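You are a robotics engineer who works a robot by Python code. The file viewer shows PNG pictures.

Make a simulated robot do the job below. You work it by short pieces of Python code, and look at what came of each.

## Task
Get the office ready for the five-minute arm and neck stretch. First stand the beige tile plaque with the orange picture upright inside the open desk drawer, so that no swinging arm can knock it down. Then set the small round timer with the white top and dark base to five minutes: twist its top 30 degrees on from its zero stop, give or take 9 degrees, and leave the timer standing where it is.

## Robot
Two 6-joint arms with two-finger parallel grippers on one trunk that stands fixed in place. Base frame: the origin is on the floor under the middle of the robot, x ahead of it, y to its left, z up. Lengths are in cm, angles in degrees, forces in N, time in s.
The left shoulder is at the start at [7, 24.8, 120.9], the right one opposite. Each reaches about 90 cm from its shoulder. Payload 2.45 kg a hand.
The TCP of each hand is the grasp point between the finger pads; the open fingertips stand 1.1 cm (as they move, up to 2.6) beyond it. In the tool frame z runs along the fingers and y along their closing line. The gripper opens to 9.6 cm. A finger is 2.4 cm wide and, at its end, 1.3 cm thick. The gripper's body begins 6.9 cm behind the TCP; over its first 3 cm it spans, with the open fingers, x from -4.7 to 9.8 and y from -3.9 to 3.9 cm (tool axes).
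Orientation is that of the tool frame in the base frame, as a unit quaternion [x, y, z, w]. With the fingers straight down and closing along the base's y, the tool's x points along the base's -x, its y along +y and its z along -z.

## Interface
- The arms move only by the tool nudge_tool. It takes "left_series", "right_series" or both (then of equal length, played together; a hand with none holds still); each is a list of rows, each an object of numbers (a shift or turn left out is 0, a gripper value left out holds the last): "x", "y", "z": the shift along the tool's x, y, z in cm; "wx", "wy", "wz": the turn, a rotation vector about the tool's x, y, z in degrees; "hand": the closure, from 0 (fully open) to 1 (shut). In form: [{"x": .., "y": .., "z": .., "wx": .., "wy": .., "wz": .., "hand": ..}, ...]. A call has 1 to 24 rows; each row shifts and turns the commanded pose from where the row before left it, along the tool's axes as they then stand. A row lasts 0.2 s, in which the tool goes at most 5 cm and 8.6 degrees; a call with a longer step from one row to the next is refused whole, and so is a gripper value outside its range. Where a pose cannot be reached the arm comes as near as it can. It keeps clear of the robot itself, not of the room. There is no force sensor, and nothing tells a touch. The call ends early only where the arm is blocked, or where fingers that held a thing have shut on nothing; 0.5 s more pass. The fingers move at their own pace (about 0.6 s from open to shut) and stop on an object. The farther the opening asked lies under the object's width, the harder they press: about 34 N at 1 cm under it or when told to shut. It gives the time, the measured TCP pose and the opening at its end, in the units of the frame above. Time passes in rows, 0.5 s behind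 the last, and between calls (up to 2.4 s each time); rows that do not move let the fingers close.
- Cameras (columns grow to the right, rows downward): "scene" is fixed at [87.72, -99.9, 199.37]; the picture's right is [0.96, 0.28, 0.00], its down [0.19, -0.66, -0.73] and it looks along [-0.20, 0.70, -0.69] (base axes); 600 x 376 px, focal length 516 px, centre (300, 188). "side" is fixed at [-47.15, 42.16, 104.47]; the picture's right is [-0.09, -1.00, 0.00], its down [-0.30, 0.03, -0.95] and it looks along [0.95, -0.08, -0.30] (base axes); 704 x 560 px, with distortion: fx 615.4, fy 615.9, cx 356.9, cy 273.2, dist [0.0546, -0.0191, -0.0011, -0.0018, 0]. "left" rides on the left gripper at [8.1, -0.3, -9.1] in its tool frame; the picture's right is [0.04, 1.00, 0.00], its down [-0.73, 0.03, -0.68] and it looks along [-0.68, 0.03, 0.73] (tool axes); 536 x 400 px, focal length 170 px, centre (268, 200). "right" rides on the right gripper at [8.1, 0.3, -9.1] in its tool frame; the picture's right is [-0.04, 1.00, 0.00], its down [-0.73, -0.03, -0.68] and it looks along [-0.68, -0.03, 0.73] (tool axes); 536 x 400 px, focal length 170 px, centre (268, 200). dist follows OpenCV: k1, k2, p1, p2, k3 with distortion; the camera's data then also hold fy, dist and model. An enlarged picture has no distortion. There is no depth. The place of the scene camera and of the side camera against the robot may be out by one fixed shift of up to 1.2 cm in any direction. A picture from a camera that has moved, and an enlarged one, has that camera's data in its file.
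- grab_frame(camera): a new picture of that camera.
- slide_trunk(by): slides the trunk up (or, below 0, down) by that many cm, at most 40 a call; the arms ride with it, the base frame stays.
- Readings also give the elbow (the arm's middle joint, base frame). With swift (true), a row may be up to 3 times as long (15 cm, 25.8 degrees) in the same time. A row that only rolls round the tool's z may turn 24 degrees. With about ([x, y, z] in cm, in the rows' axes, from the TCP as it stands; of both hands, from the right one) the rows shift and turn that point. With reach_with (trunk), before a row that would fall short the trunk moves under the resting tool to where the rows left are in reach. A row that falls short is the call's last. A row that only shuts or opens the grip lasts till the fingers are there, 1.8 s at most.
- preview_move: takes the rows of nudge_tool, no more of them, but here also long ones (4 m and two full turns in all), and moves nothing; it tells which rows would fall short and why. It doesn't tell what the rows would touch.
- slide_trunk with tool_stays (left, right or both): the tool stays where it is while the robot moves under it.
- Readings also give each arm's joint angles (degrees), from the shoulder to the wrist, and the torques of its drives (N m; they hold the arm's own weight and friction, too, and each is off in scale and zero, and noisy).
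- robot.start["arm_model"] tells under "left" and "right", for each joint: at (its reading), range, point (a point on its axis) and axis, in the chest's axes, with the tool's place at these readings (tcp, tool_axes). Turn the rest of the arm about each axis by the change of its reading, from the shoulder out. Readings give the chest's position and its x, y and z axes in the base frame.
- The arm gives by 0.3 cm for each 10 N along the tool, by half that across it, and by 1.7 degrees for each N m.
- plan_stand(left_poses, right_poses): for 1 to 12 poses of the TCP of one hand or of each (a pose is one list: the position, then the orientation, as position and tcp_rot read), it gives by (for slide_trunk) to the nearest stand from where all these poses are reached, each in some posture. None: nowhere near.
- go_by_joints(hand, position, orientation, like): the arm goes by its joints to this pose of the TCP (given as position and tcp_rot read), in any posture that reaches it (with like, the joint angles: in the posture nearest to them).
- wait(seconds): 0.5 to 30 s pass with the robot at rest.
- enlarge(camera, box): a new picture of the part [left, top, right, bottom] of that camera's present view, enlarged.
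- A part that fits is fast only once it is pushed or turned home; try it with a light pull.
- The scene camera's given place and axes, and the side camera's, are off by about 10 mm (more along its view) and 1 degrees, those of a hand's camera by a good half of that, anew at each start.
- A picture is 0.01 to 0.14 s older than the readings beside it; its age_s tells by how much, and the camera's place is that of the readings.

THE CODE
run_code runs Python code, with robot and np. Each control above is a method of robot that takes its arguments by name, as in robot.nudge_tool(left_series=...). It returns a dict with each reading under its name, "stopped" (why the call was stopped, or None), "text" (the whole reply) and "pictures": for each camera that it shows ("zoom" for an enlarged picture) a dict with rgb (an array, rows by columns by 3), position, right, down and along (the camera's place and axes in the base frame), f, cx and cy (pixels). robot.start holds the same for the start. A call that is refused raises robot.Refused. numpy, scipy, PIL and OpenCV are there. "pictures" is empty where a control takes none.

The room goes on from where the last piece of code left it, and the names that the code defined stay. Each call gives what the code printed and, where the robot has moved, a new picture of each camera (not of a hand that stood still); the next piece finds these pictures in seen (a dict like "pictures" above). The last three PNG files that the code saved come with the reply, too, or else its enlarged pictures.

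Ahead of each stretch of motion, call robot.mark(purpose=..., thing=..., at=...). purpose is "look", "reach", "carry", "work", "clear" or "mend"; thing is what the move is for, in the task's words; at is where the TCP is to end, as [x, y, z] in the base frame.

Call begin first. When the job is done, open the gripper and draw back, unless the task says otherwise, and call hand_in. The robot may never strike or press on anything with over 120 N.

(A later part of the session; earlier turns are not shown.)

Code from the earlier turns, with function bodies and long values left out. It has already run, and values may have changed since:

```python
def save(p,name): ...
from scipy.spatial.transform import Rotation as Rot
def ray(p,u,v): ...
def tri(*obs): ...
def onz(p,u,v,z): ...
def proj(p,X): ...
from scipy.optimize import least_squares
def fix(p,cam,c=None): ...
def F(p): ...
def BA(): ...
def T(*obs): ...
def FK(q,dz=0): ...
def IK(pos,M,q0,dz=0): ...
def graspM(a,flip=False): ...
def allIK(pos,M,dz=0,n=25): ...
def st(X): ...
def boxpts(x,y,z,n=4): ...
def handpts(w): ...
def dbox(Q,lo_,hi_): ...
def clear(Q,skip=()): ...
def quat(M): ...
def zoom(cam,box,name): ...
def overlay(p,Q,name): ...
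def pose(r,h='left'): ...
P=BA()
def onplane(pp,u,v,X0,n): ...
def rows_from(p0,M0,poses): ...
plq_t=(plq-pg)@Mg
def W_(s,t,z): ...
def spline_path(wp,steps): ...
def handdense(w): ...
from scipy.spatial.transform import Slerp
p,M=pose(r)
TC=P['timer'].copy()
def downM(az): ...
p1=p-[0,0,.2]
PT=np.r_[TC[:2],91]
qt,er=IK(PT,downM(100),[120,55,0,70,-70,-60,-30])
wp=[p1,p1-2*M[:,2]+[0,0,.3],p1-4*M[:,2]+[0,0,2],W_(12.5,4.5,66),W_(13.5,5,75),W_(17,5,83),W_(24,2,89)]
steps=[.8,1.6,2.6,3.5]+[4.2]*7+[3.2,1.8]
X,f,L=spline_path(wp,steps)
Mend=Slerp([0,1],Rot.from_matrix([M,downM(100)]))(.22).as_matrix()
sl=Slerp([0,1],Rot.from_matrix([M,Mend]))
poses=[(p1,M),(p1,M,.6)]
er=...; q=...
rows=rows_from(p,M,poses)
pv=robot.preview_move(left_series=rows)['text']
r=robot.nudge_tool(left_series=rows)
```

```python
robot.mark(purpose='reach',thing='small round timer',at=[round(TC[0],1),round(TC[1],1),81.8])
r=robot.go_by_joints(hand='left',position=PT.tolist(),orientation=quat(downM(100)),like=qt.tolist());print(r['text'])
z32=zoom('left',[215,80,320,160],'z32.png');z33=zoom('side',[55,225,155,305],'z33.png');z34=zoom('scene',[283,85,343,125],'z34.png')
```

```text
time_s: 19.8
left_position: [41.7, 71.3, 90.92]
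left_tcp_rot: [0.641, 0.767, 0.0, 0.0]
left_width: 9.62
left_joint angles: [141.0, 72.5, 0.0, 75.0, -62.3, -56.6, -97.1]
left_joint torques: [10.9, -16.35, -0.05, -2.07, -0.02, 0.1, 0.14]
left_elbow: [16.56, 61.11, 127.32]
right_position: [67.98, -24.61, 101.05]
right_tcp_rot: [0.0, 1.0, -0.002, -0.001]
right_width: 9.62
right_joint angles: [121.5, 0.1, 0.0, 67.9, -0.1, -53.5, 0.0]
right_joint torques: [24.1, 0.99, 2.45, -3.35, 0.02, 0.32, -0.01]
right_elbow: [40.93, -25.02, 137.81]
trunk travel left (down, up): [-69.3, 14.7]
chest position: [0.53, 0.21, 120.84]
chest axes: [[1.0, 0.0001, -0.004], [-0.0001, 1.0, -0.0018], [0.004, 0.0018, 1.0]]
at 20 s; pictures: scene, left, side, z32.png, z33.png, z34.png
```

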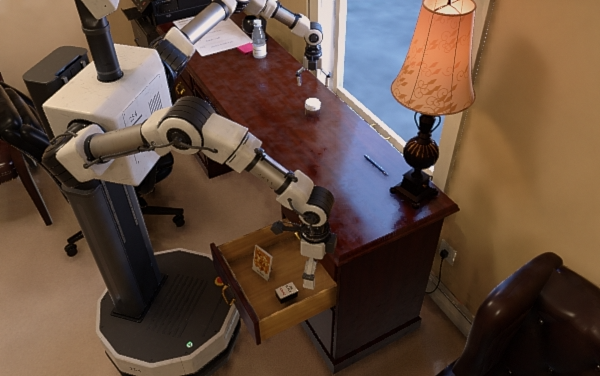

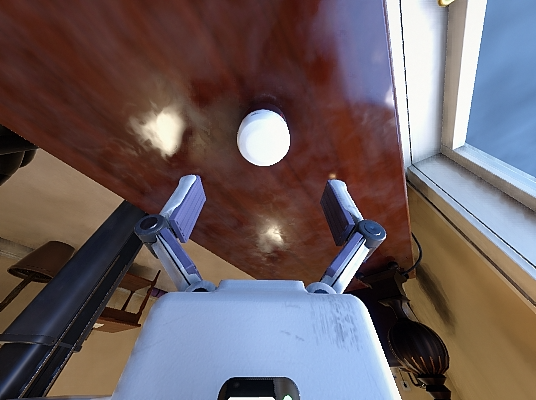

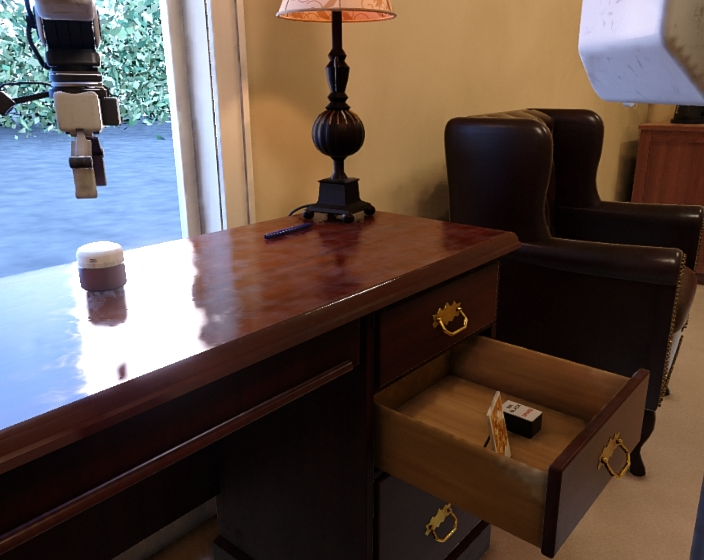

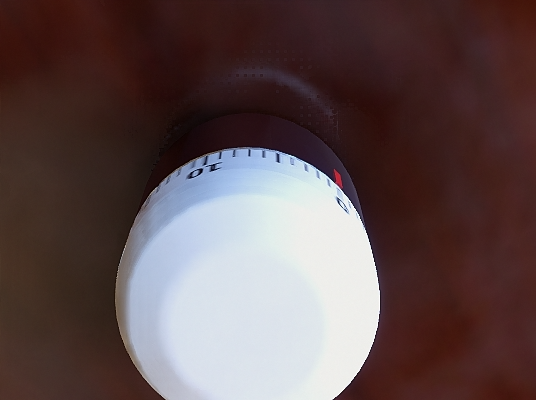

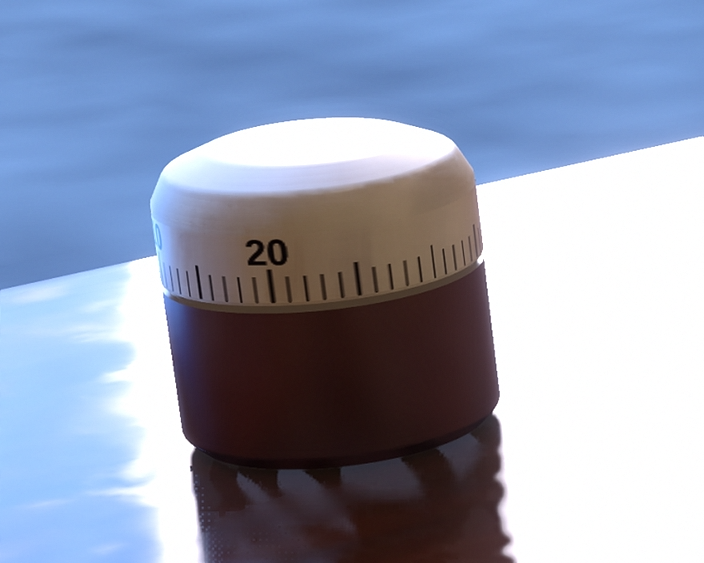

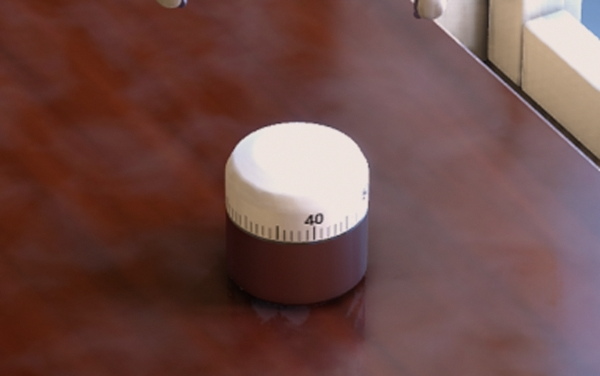

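```python
p,M=pose(r)
ticks=[(z32,204,163,10),(z32,279,160,5),(z32,333,190,0),(z33,273,303,20),(z33,201,298,15),(z33,360,296,25),(z33,436,278,30),(z34,314,240,40),(z34,278,240,35)]
ticks[0]=(z32,206,155,10);ticks[1]=(z32,279,151,5);ticks[2]=(z32,338,188,0)
def tpos(x,m): return np.array([x[0]+x[3]*np.cos(np.radians(x[4]+6*m)),x[1]+x[3]*np.sin(np.radians(x[4]+6*m)),x[2]])
def rr(x):
    o=[]
    for pp,u,v,m in ticks:
        q_=F(pp);X_=tpos(x,m);o+=list((proj(q_,X_)-[u,v])*((X_-q_['position'])@q_['along'])/pp['f'])
    return o
s=least_squares(rr,[41.7,71.2,79.2,3.1,58]);TF=s.x;print(TF,s.fun)
print('hand-cam only',[ (onz(F(z32),u,v,80.9)-p)@M for u,v in[(115,295),(381,300)]])
z35=zoom('side',[40,150,170,305],'z35.png');z36=zoom('scene',[275,60,350,120],'z36.png')
for zz,nm in[(z35,'z35.png'),(z36,'z36.png')]:
    overlay(zz,[p+M@[x,y,1.1] for x in(-1.05,1.05) for y in(-4.8,4.8)]+[tpos(TF,m) for m in range(0,60,5)]+[[TF[0],TF[1],z] for z in(76,82)],nm)
z37=zoom('left',[205,95,325,185],'z37.png');overlay(z37,[tpos(TF,m) for m in range(0,60,5)]+[[TF[0],TF[1],82]],'z37.png')
```

```text
[41.65 71.3  79.61  3.07 58.68] [ 0.03 -0.06 -0.01 -0.01  0.03 -0.02  0.05 -0.01  0.06  0.    0.01 -0.02
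 -0.02  0.01 -0.01 -0.01 -0.05 -0.03]
hand-cam only [array([ 0.13, -3.14, 10.02]), array([ 0.25,  3.08, 10.02])]
at 20 s; pictures: z35.png, z36.png, z37.png
```

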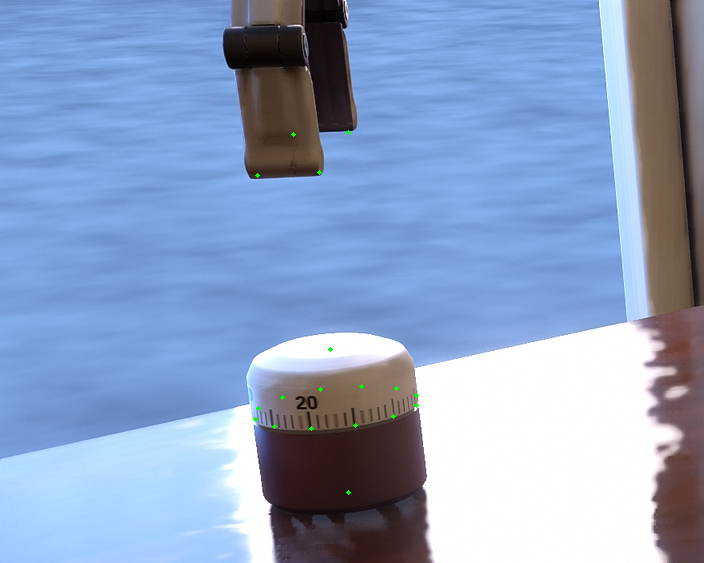

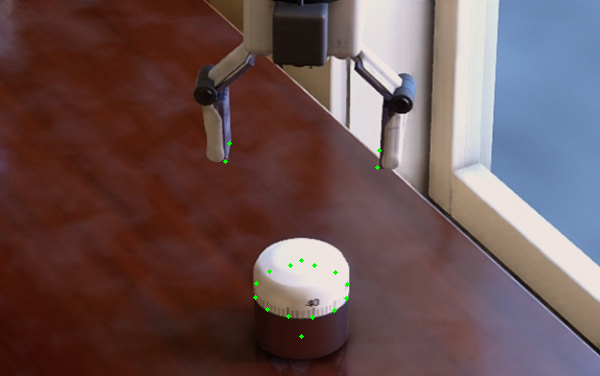

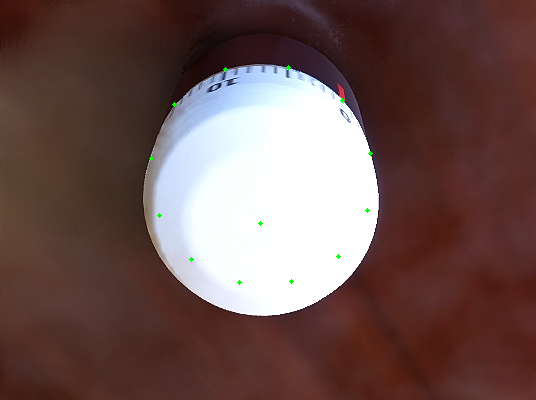

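```python
GT=np.array([41.66,71.33,82.25]);MT=downM(100)
fr=[.1,.3,.56,.8,.95,1,1];hs=[.05,.12,.2,.2,.2,.2,.48]
rows=rows_from(p,M,[(p+(GT-p)*f,MT,h) for f,h in zip(fr,hs)])
robot.mark(purpose='reach',thing='small round timer',at=GT.round(1).tolist())
r=robot.nudge_tool(left_series=rows);print(r['text'])
z38=zoom('left',[190,110,340,220],'z38.png');z39=zoom('side',[55,225,155,305],'z39.png');z40=zoom('scene',[283,85,343,125],'z40.png')
```

```text
time_s: 22.7
left_position: [41.75, 71.21, 82.4]
left_tcp_rot: [0.644, 0.765, 0.001, 0.002]
left_width: 6.16
left_joint angles: [117.1, 64.1, 0.0, 69.4, -39.0, -39.9, -109.8]
left_joint torques: [14.09, -8.84, -0.23, -3.33, 0.09, -0.01, 0.12]
left_elbow: [22.97, 58.41, 125.61]
right_position: [67.97, -24.57, 101.07]
right_tcp_rot: [0.0, 1.0, -0.002, -0.001]
right_width: 9.62
right_joint angles: [121.6, 0.1, 0.0, 68.0, -0.1, -53.4, 0.0]
right_joint torques: [25.18, 1.75, 2.39, -3.77, 0.01, 0.43, -0.02]
right_elbow: [40.67, -24.69, 137.78]
left joints allow a turn about the tool's z of: [60.0, -280.0]
trunk travel left (down, up): [-69.3, 14.7]
chest position: [0.55, 0.26, 120.84]
chest axes: [[1.0, 0.0, -0.0042], [0.0, 1.0, -0.0023], [0.0042, 0.0023, 1.0]]
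at 23 s; pictures: scene, left, side, z38.png, z39.png, z40.png
```

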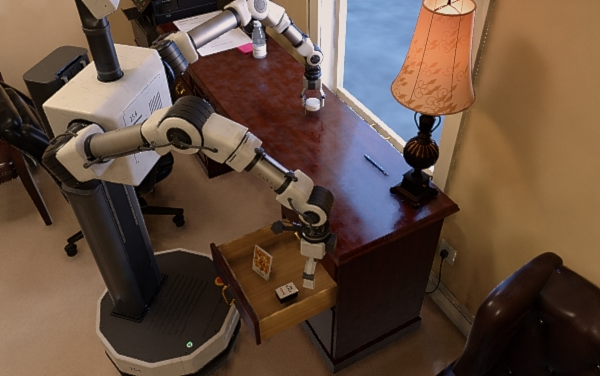

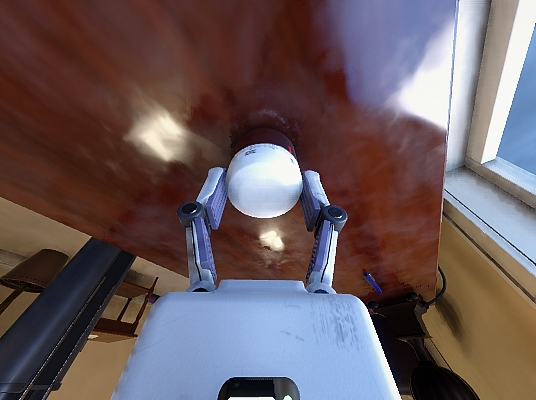

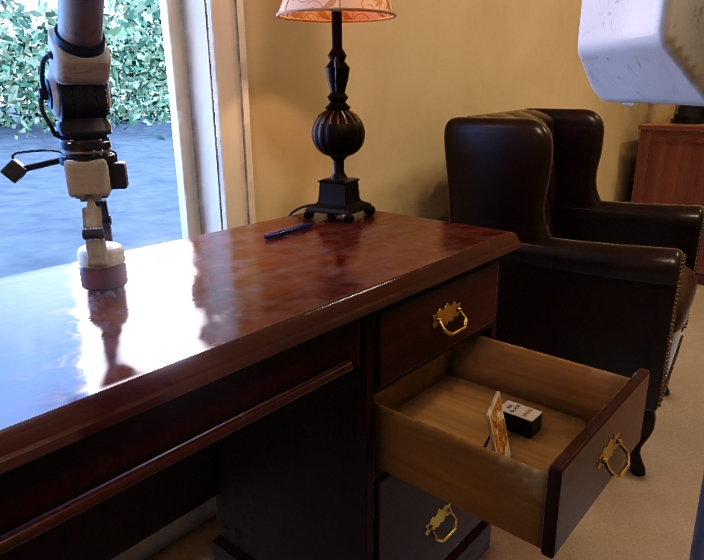

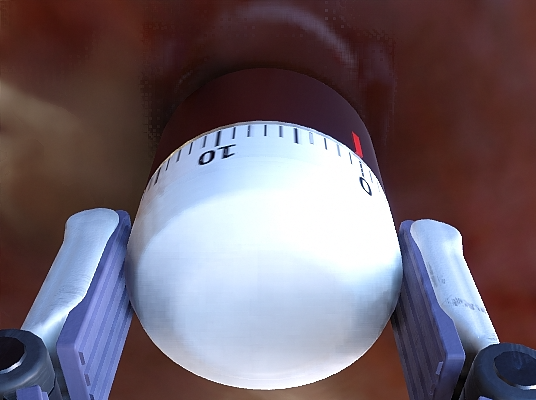

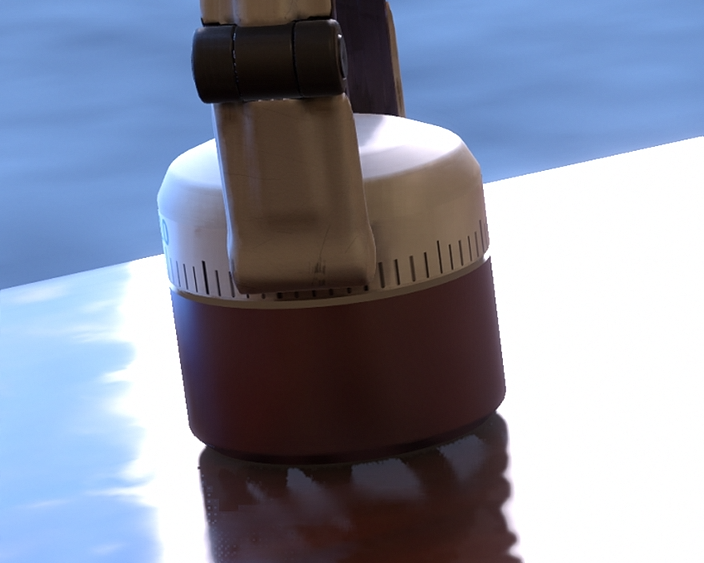

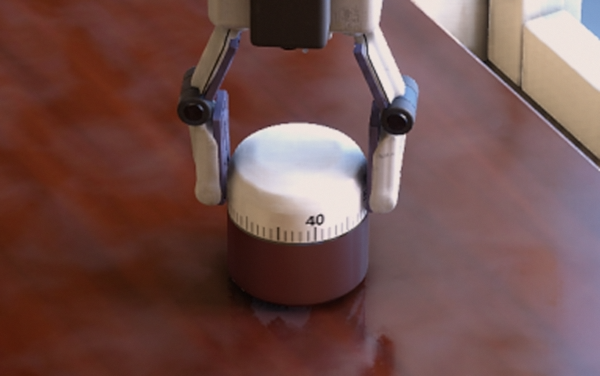

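```python
pT0,MT0=pose(r)
robot.mark(purpose='work',thing='small round timer top',at=pT0.round(1).tolist())
r=robot.nudge_tool(left_series=[dict(z=.25),dict(wz=3),dict(wz=5),dict(wz=5),dict(wz=3)]);print(r['text'])
z41=zoom('left',[190,110,340,220],'z41.png');z42=zoom('side',[55,225,155,305],'z42.png');z43=zoom('scene',[283,85,343,125],'z43.png')
```

```text
time_s: 24.1
left_position: [41.72, 71.26, 82.15]
left_tcp_rot: [0.743, 0.669, -0.001, 0.002]
left_width: 6.16
left_joint angles: [116.0, 63.6, 0.0, 68.6, -37.2, -39.9, -126.9]
left_joint torques: [12.61, -9.04, -0.15, -3.27, 0.09, 0.33, 0.1]
left_elbow: [23.3, 58.84, 125.35]
right_position: [67.93, -24.6, 101.09]
right_tcp_rot: [0.0, 1.0, -0.002, -0.001]
right_width: 9.62
right_joint angles: [121.5, 0.1, 0.0, 67.9, -0.1, -53.5, 0.0]
right_joint torques: [24.7, 1.82, 2.77, -4.15, 0.0, 0.21, -0.03]
right_elbow: [40.91, -24.77, 138.05]
left joints allow a turn about the tool's z of: [40.0, -300.0]
trunk travel left (down, up): [-69.3, 14.7]
chest position: [0.48, 0.19, 120.84]
chest axes: [[1.0, 0.0001, -0.0036], [-0.0002, 1.0, -0.0016], [0.0036, 0.0016, 1.0]]
at 24 s; pictures: scene, left, side, z41.png, z42.png, z43.png
```

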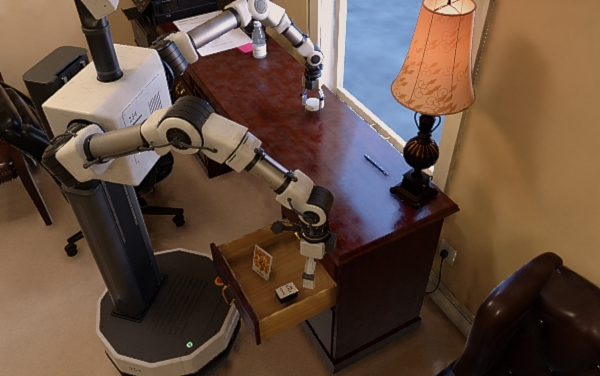

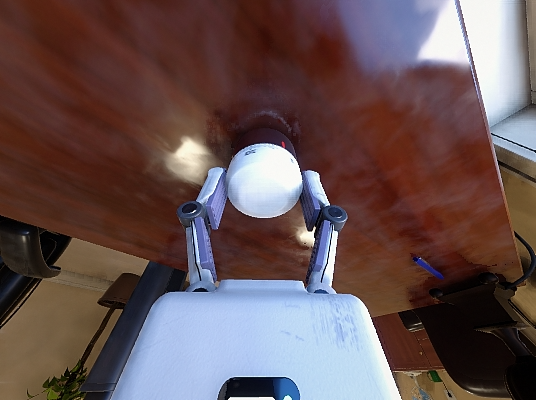

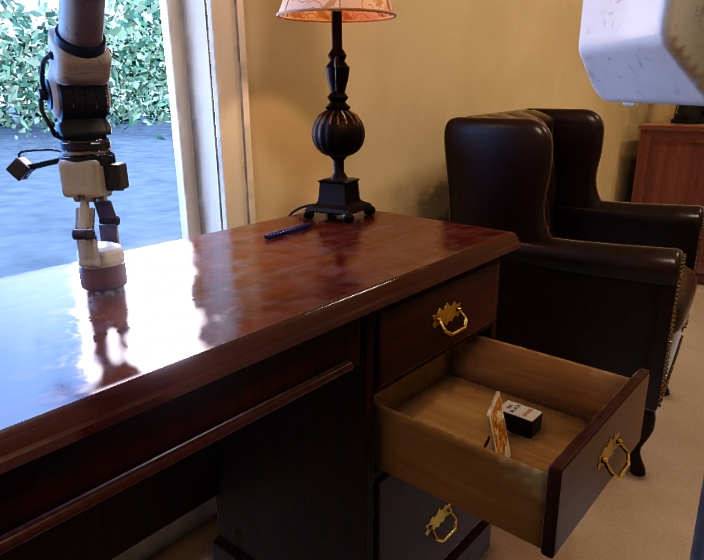

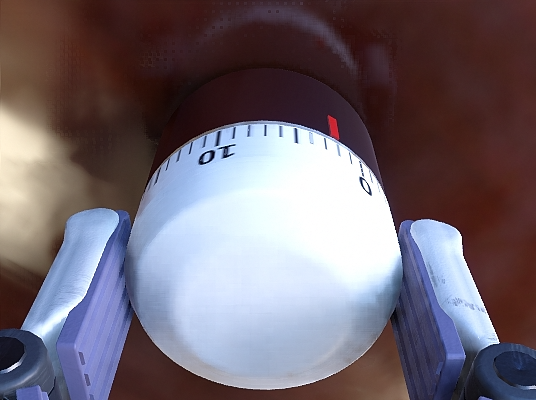

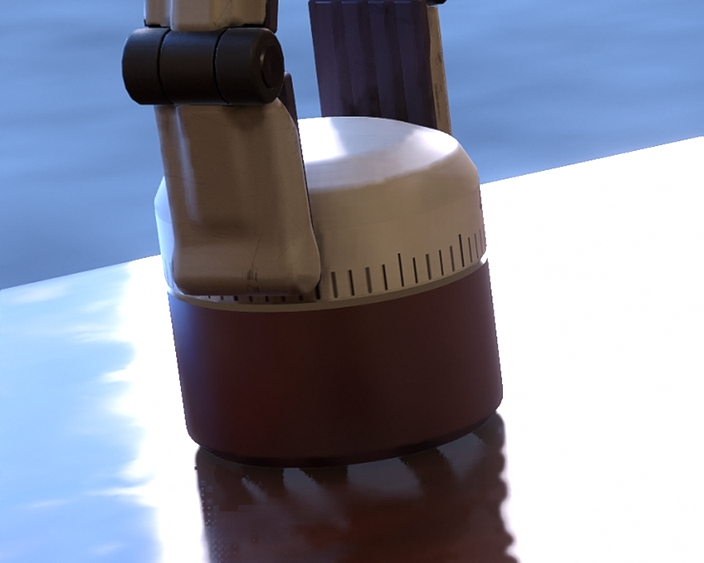

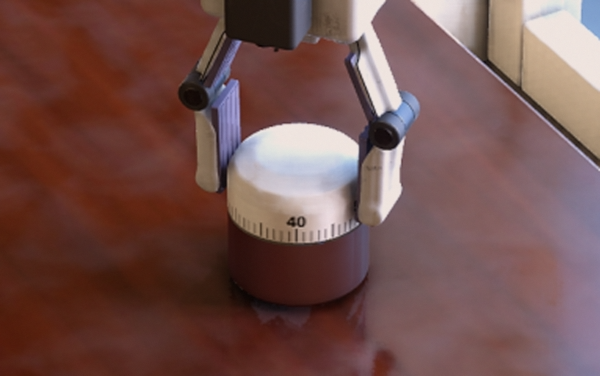

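```python
robot.mark(purpose='work',thing='small round timer top',at=pose(r)[0].round(1).tolist())
r=robot.nudge_tool(left_series=[dict(z=.12,wz=3),dict(wz=5.5),dict(wz=5.5),dict(wz=3)]);print(r['text'])
z44=zoom('left',[190,110,340,220],'z44.png');z45=zoom('side',[55,225,155,305],'z45.png');z46=zoom('scene',[283,85,343,125],'z46.png')
```

```text
time_s: 25.2
left_position: [41.75, 71.22, 82.28]
left_tcp_rot: [0.836, 0.549, 0.0, 0.001]
left_width: 6.16
left_joint angles: [115.7, 63.4, 0.0, 68.4, -36.7, -39.8, -144.4]
left_joint torques: [11.12, -7.94, 0.05, -2.06, 0.21, 0.18, 0.09]
left_elbow: [23.49, 58.34, 125.26]
right_position: [67.91, -24.65, 101.08]
right_tcp_rot: [0.0, 1.0, -0.002, -0.001]
right_width: 9.62
right_joint angles: [121.4, 0.0, 0.0, 67.9, -0.1, -53.5, 0.0]
right_joint torques: [24.82, 0.72, 3.14, -3.17, 0.06, 0.32, -0.07]
right_elbow: [40.58, -24.49, 137.78]
left joints allow a turn about the tool's z of: [20.0, -310.0]
trunk travel left (down, up): [-69.3, 14.7]
chest position: [0.41, 0.19, 120.81]
chest axes: [[1.0, 0.0, -0.0032], [0.0, 1.0, -0.001], [0.0032, 0.001, 1.0]]
at 25 s; pictures: scene, left, side, z44.png, z45.png, z46.png
```

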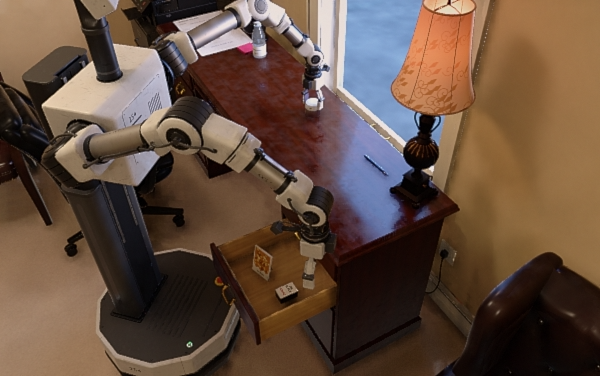

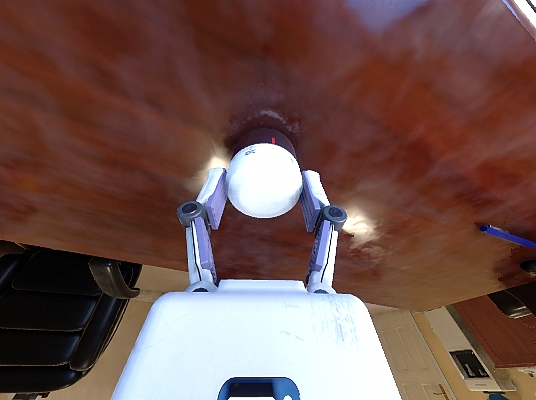

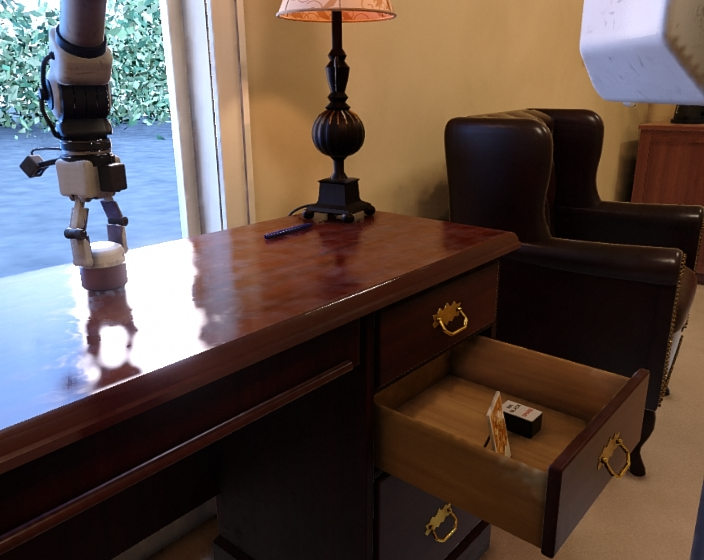

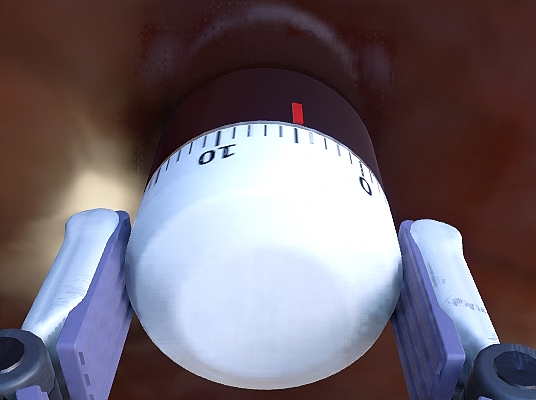

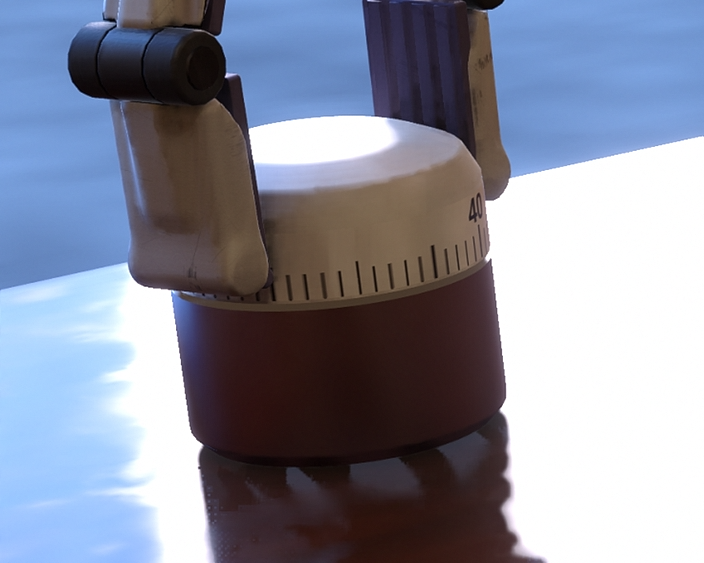

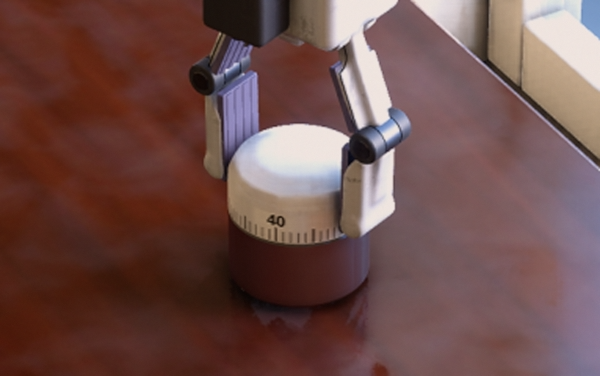

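```python
p,M=pose(r)
rows=[dict(z=-.2),dict(hand=.15),dict(z=-1.2,hand=0),dict(z=-3),dict(z=-4),dict(z=-3.2),dict(z=-1.4)]
pv=robot.preview_move(left_series=rows)['text'];print(pv);assert 'every row is in reach' in pv
robot.mark(purpose='clear',thing='small round timer',at=(p+[0,0,13]).round(1).tolist())
r=robot.nudge_tool(left_series=rows);print(r['text'])
z47=zoom('left',[215,85,315,160],'z47.png');z48=zoom('side',[55,225,155,305],'z48.png');z49=zoom('scene',[200,220,310,290],'z49.png')
```

```text
every row is in reach
time_s: 27.5
left_position: [41.76, 71.23, 95.02]
left_tcp_rot: [0.836, 0.549, -0.002, 0.001]
left_width: 9.59
left_joint angles: [152.7, 76.2, 0.0, 76.9, -70.0, -66.4, -127.4]
left_joint torques: [10.17, -18.87, -0.2, -1.71, 0.16, 0.02, 0.06]
left_elbow: [13.72, 61.41, 127.36]
right_position: [67.96, -24.58, 101.08]
right_tcp_rot: [0.0, 1.0, -0.002, -0.001]
right_width: 9.62
right_joint angles: [121.5, 0.1, 0.0, 67.9, -0.1, -53.5, 0.0]
right_joint torques: [25.06, 1.34, 2.93, -4.08, 0.07, 0.32, -0.08]
right_elbow: [40.71, -24.84, 137.97]
left joints allow a turn about the tool's z of: [40.0, -300.0]
trunk travel left (down, up): [-69.3, 14.7]
chest position: [0.46, 0.16, 120.74]
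chest axes: [[1.0, 0.0, -0.0038], [0.0, 1.0, -0.002], [0.0038, 0.002, 1.0]]
at 28 s; pictures: scene, left, side, z47.png, z48.png, z49.png
```

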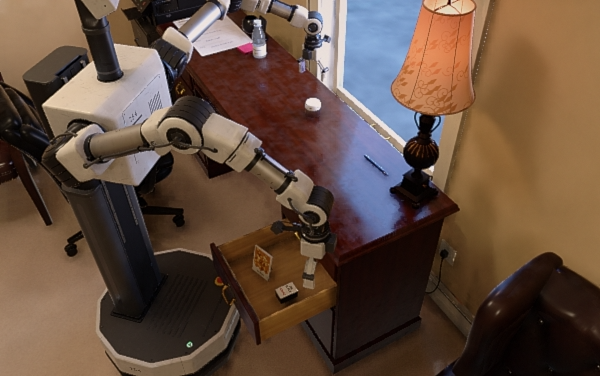

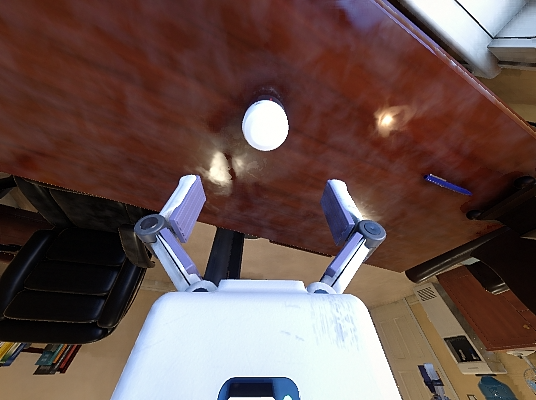

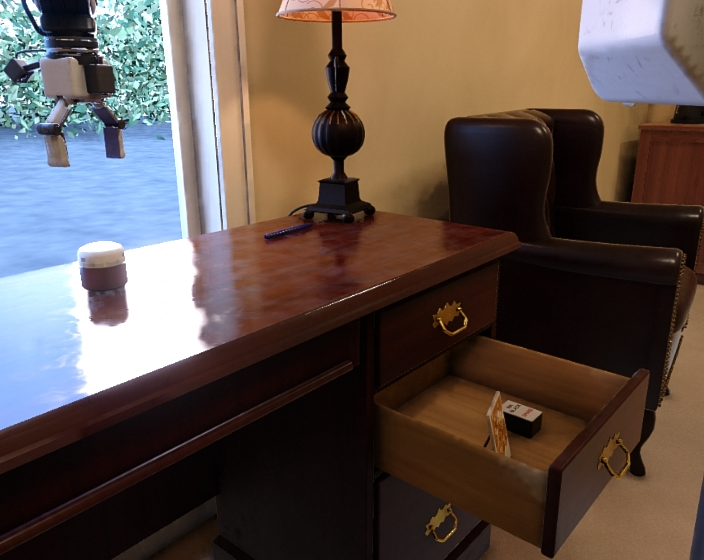

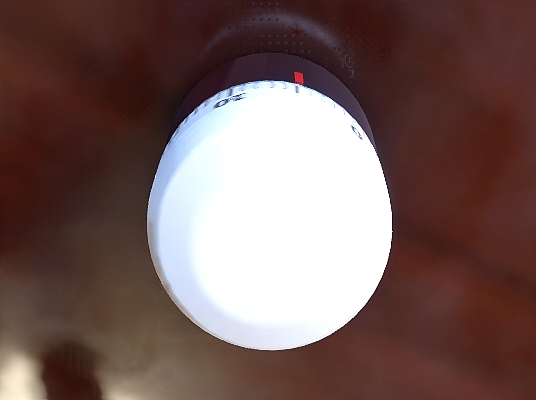

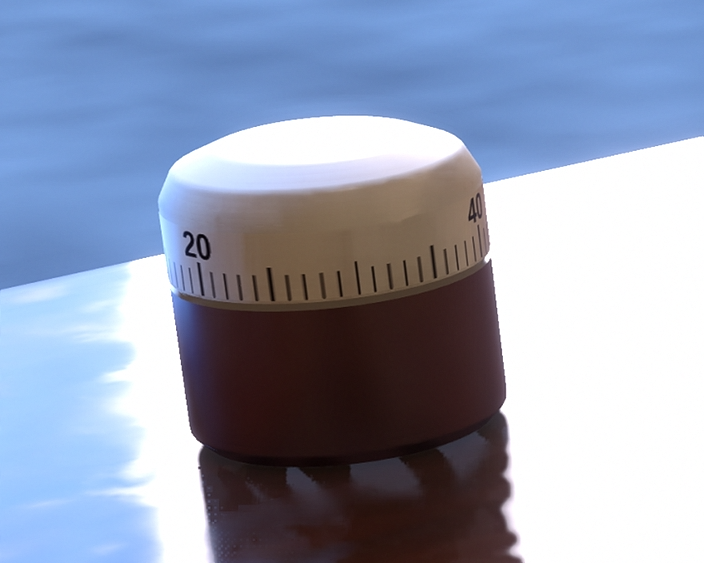

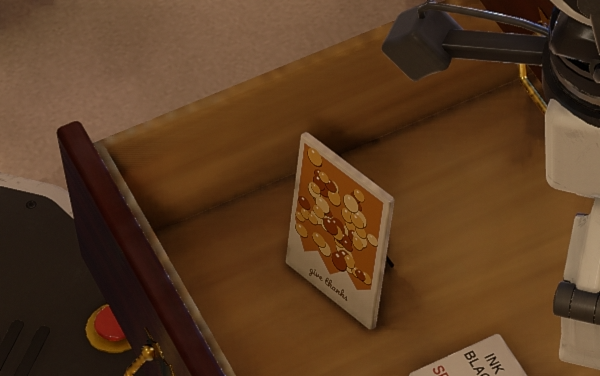

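Request:
hand_in()

```text
Handed in.
```

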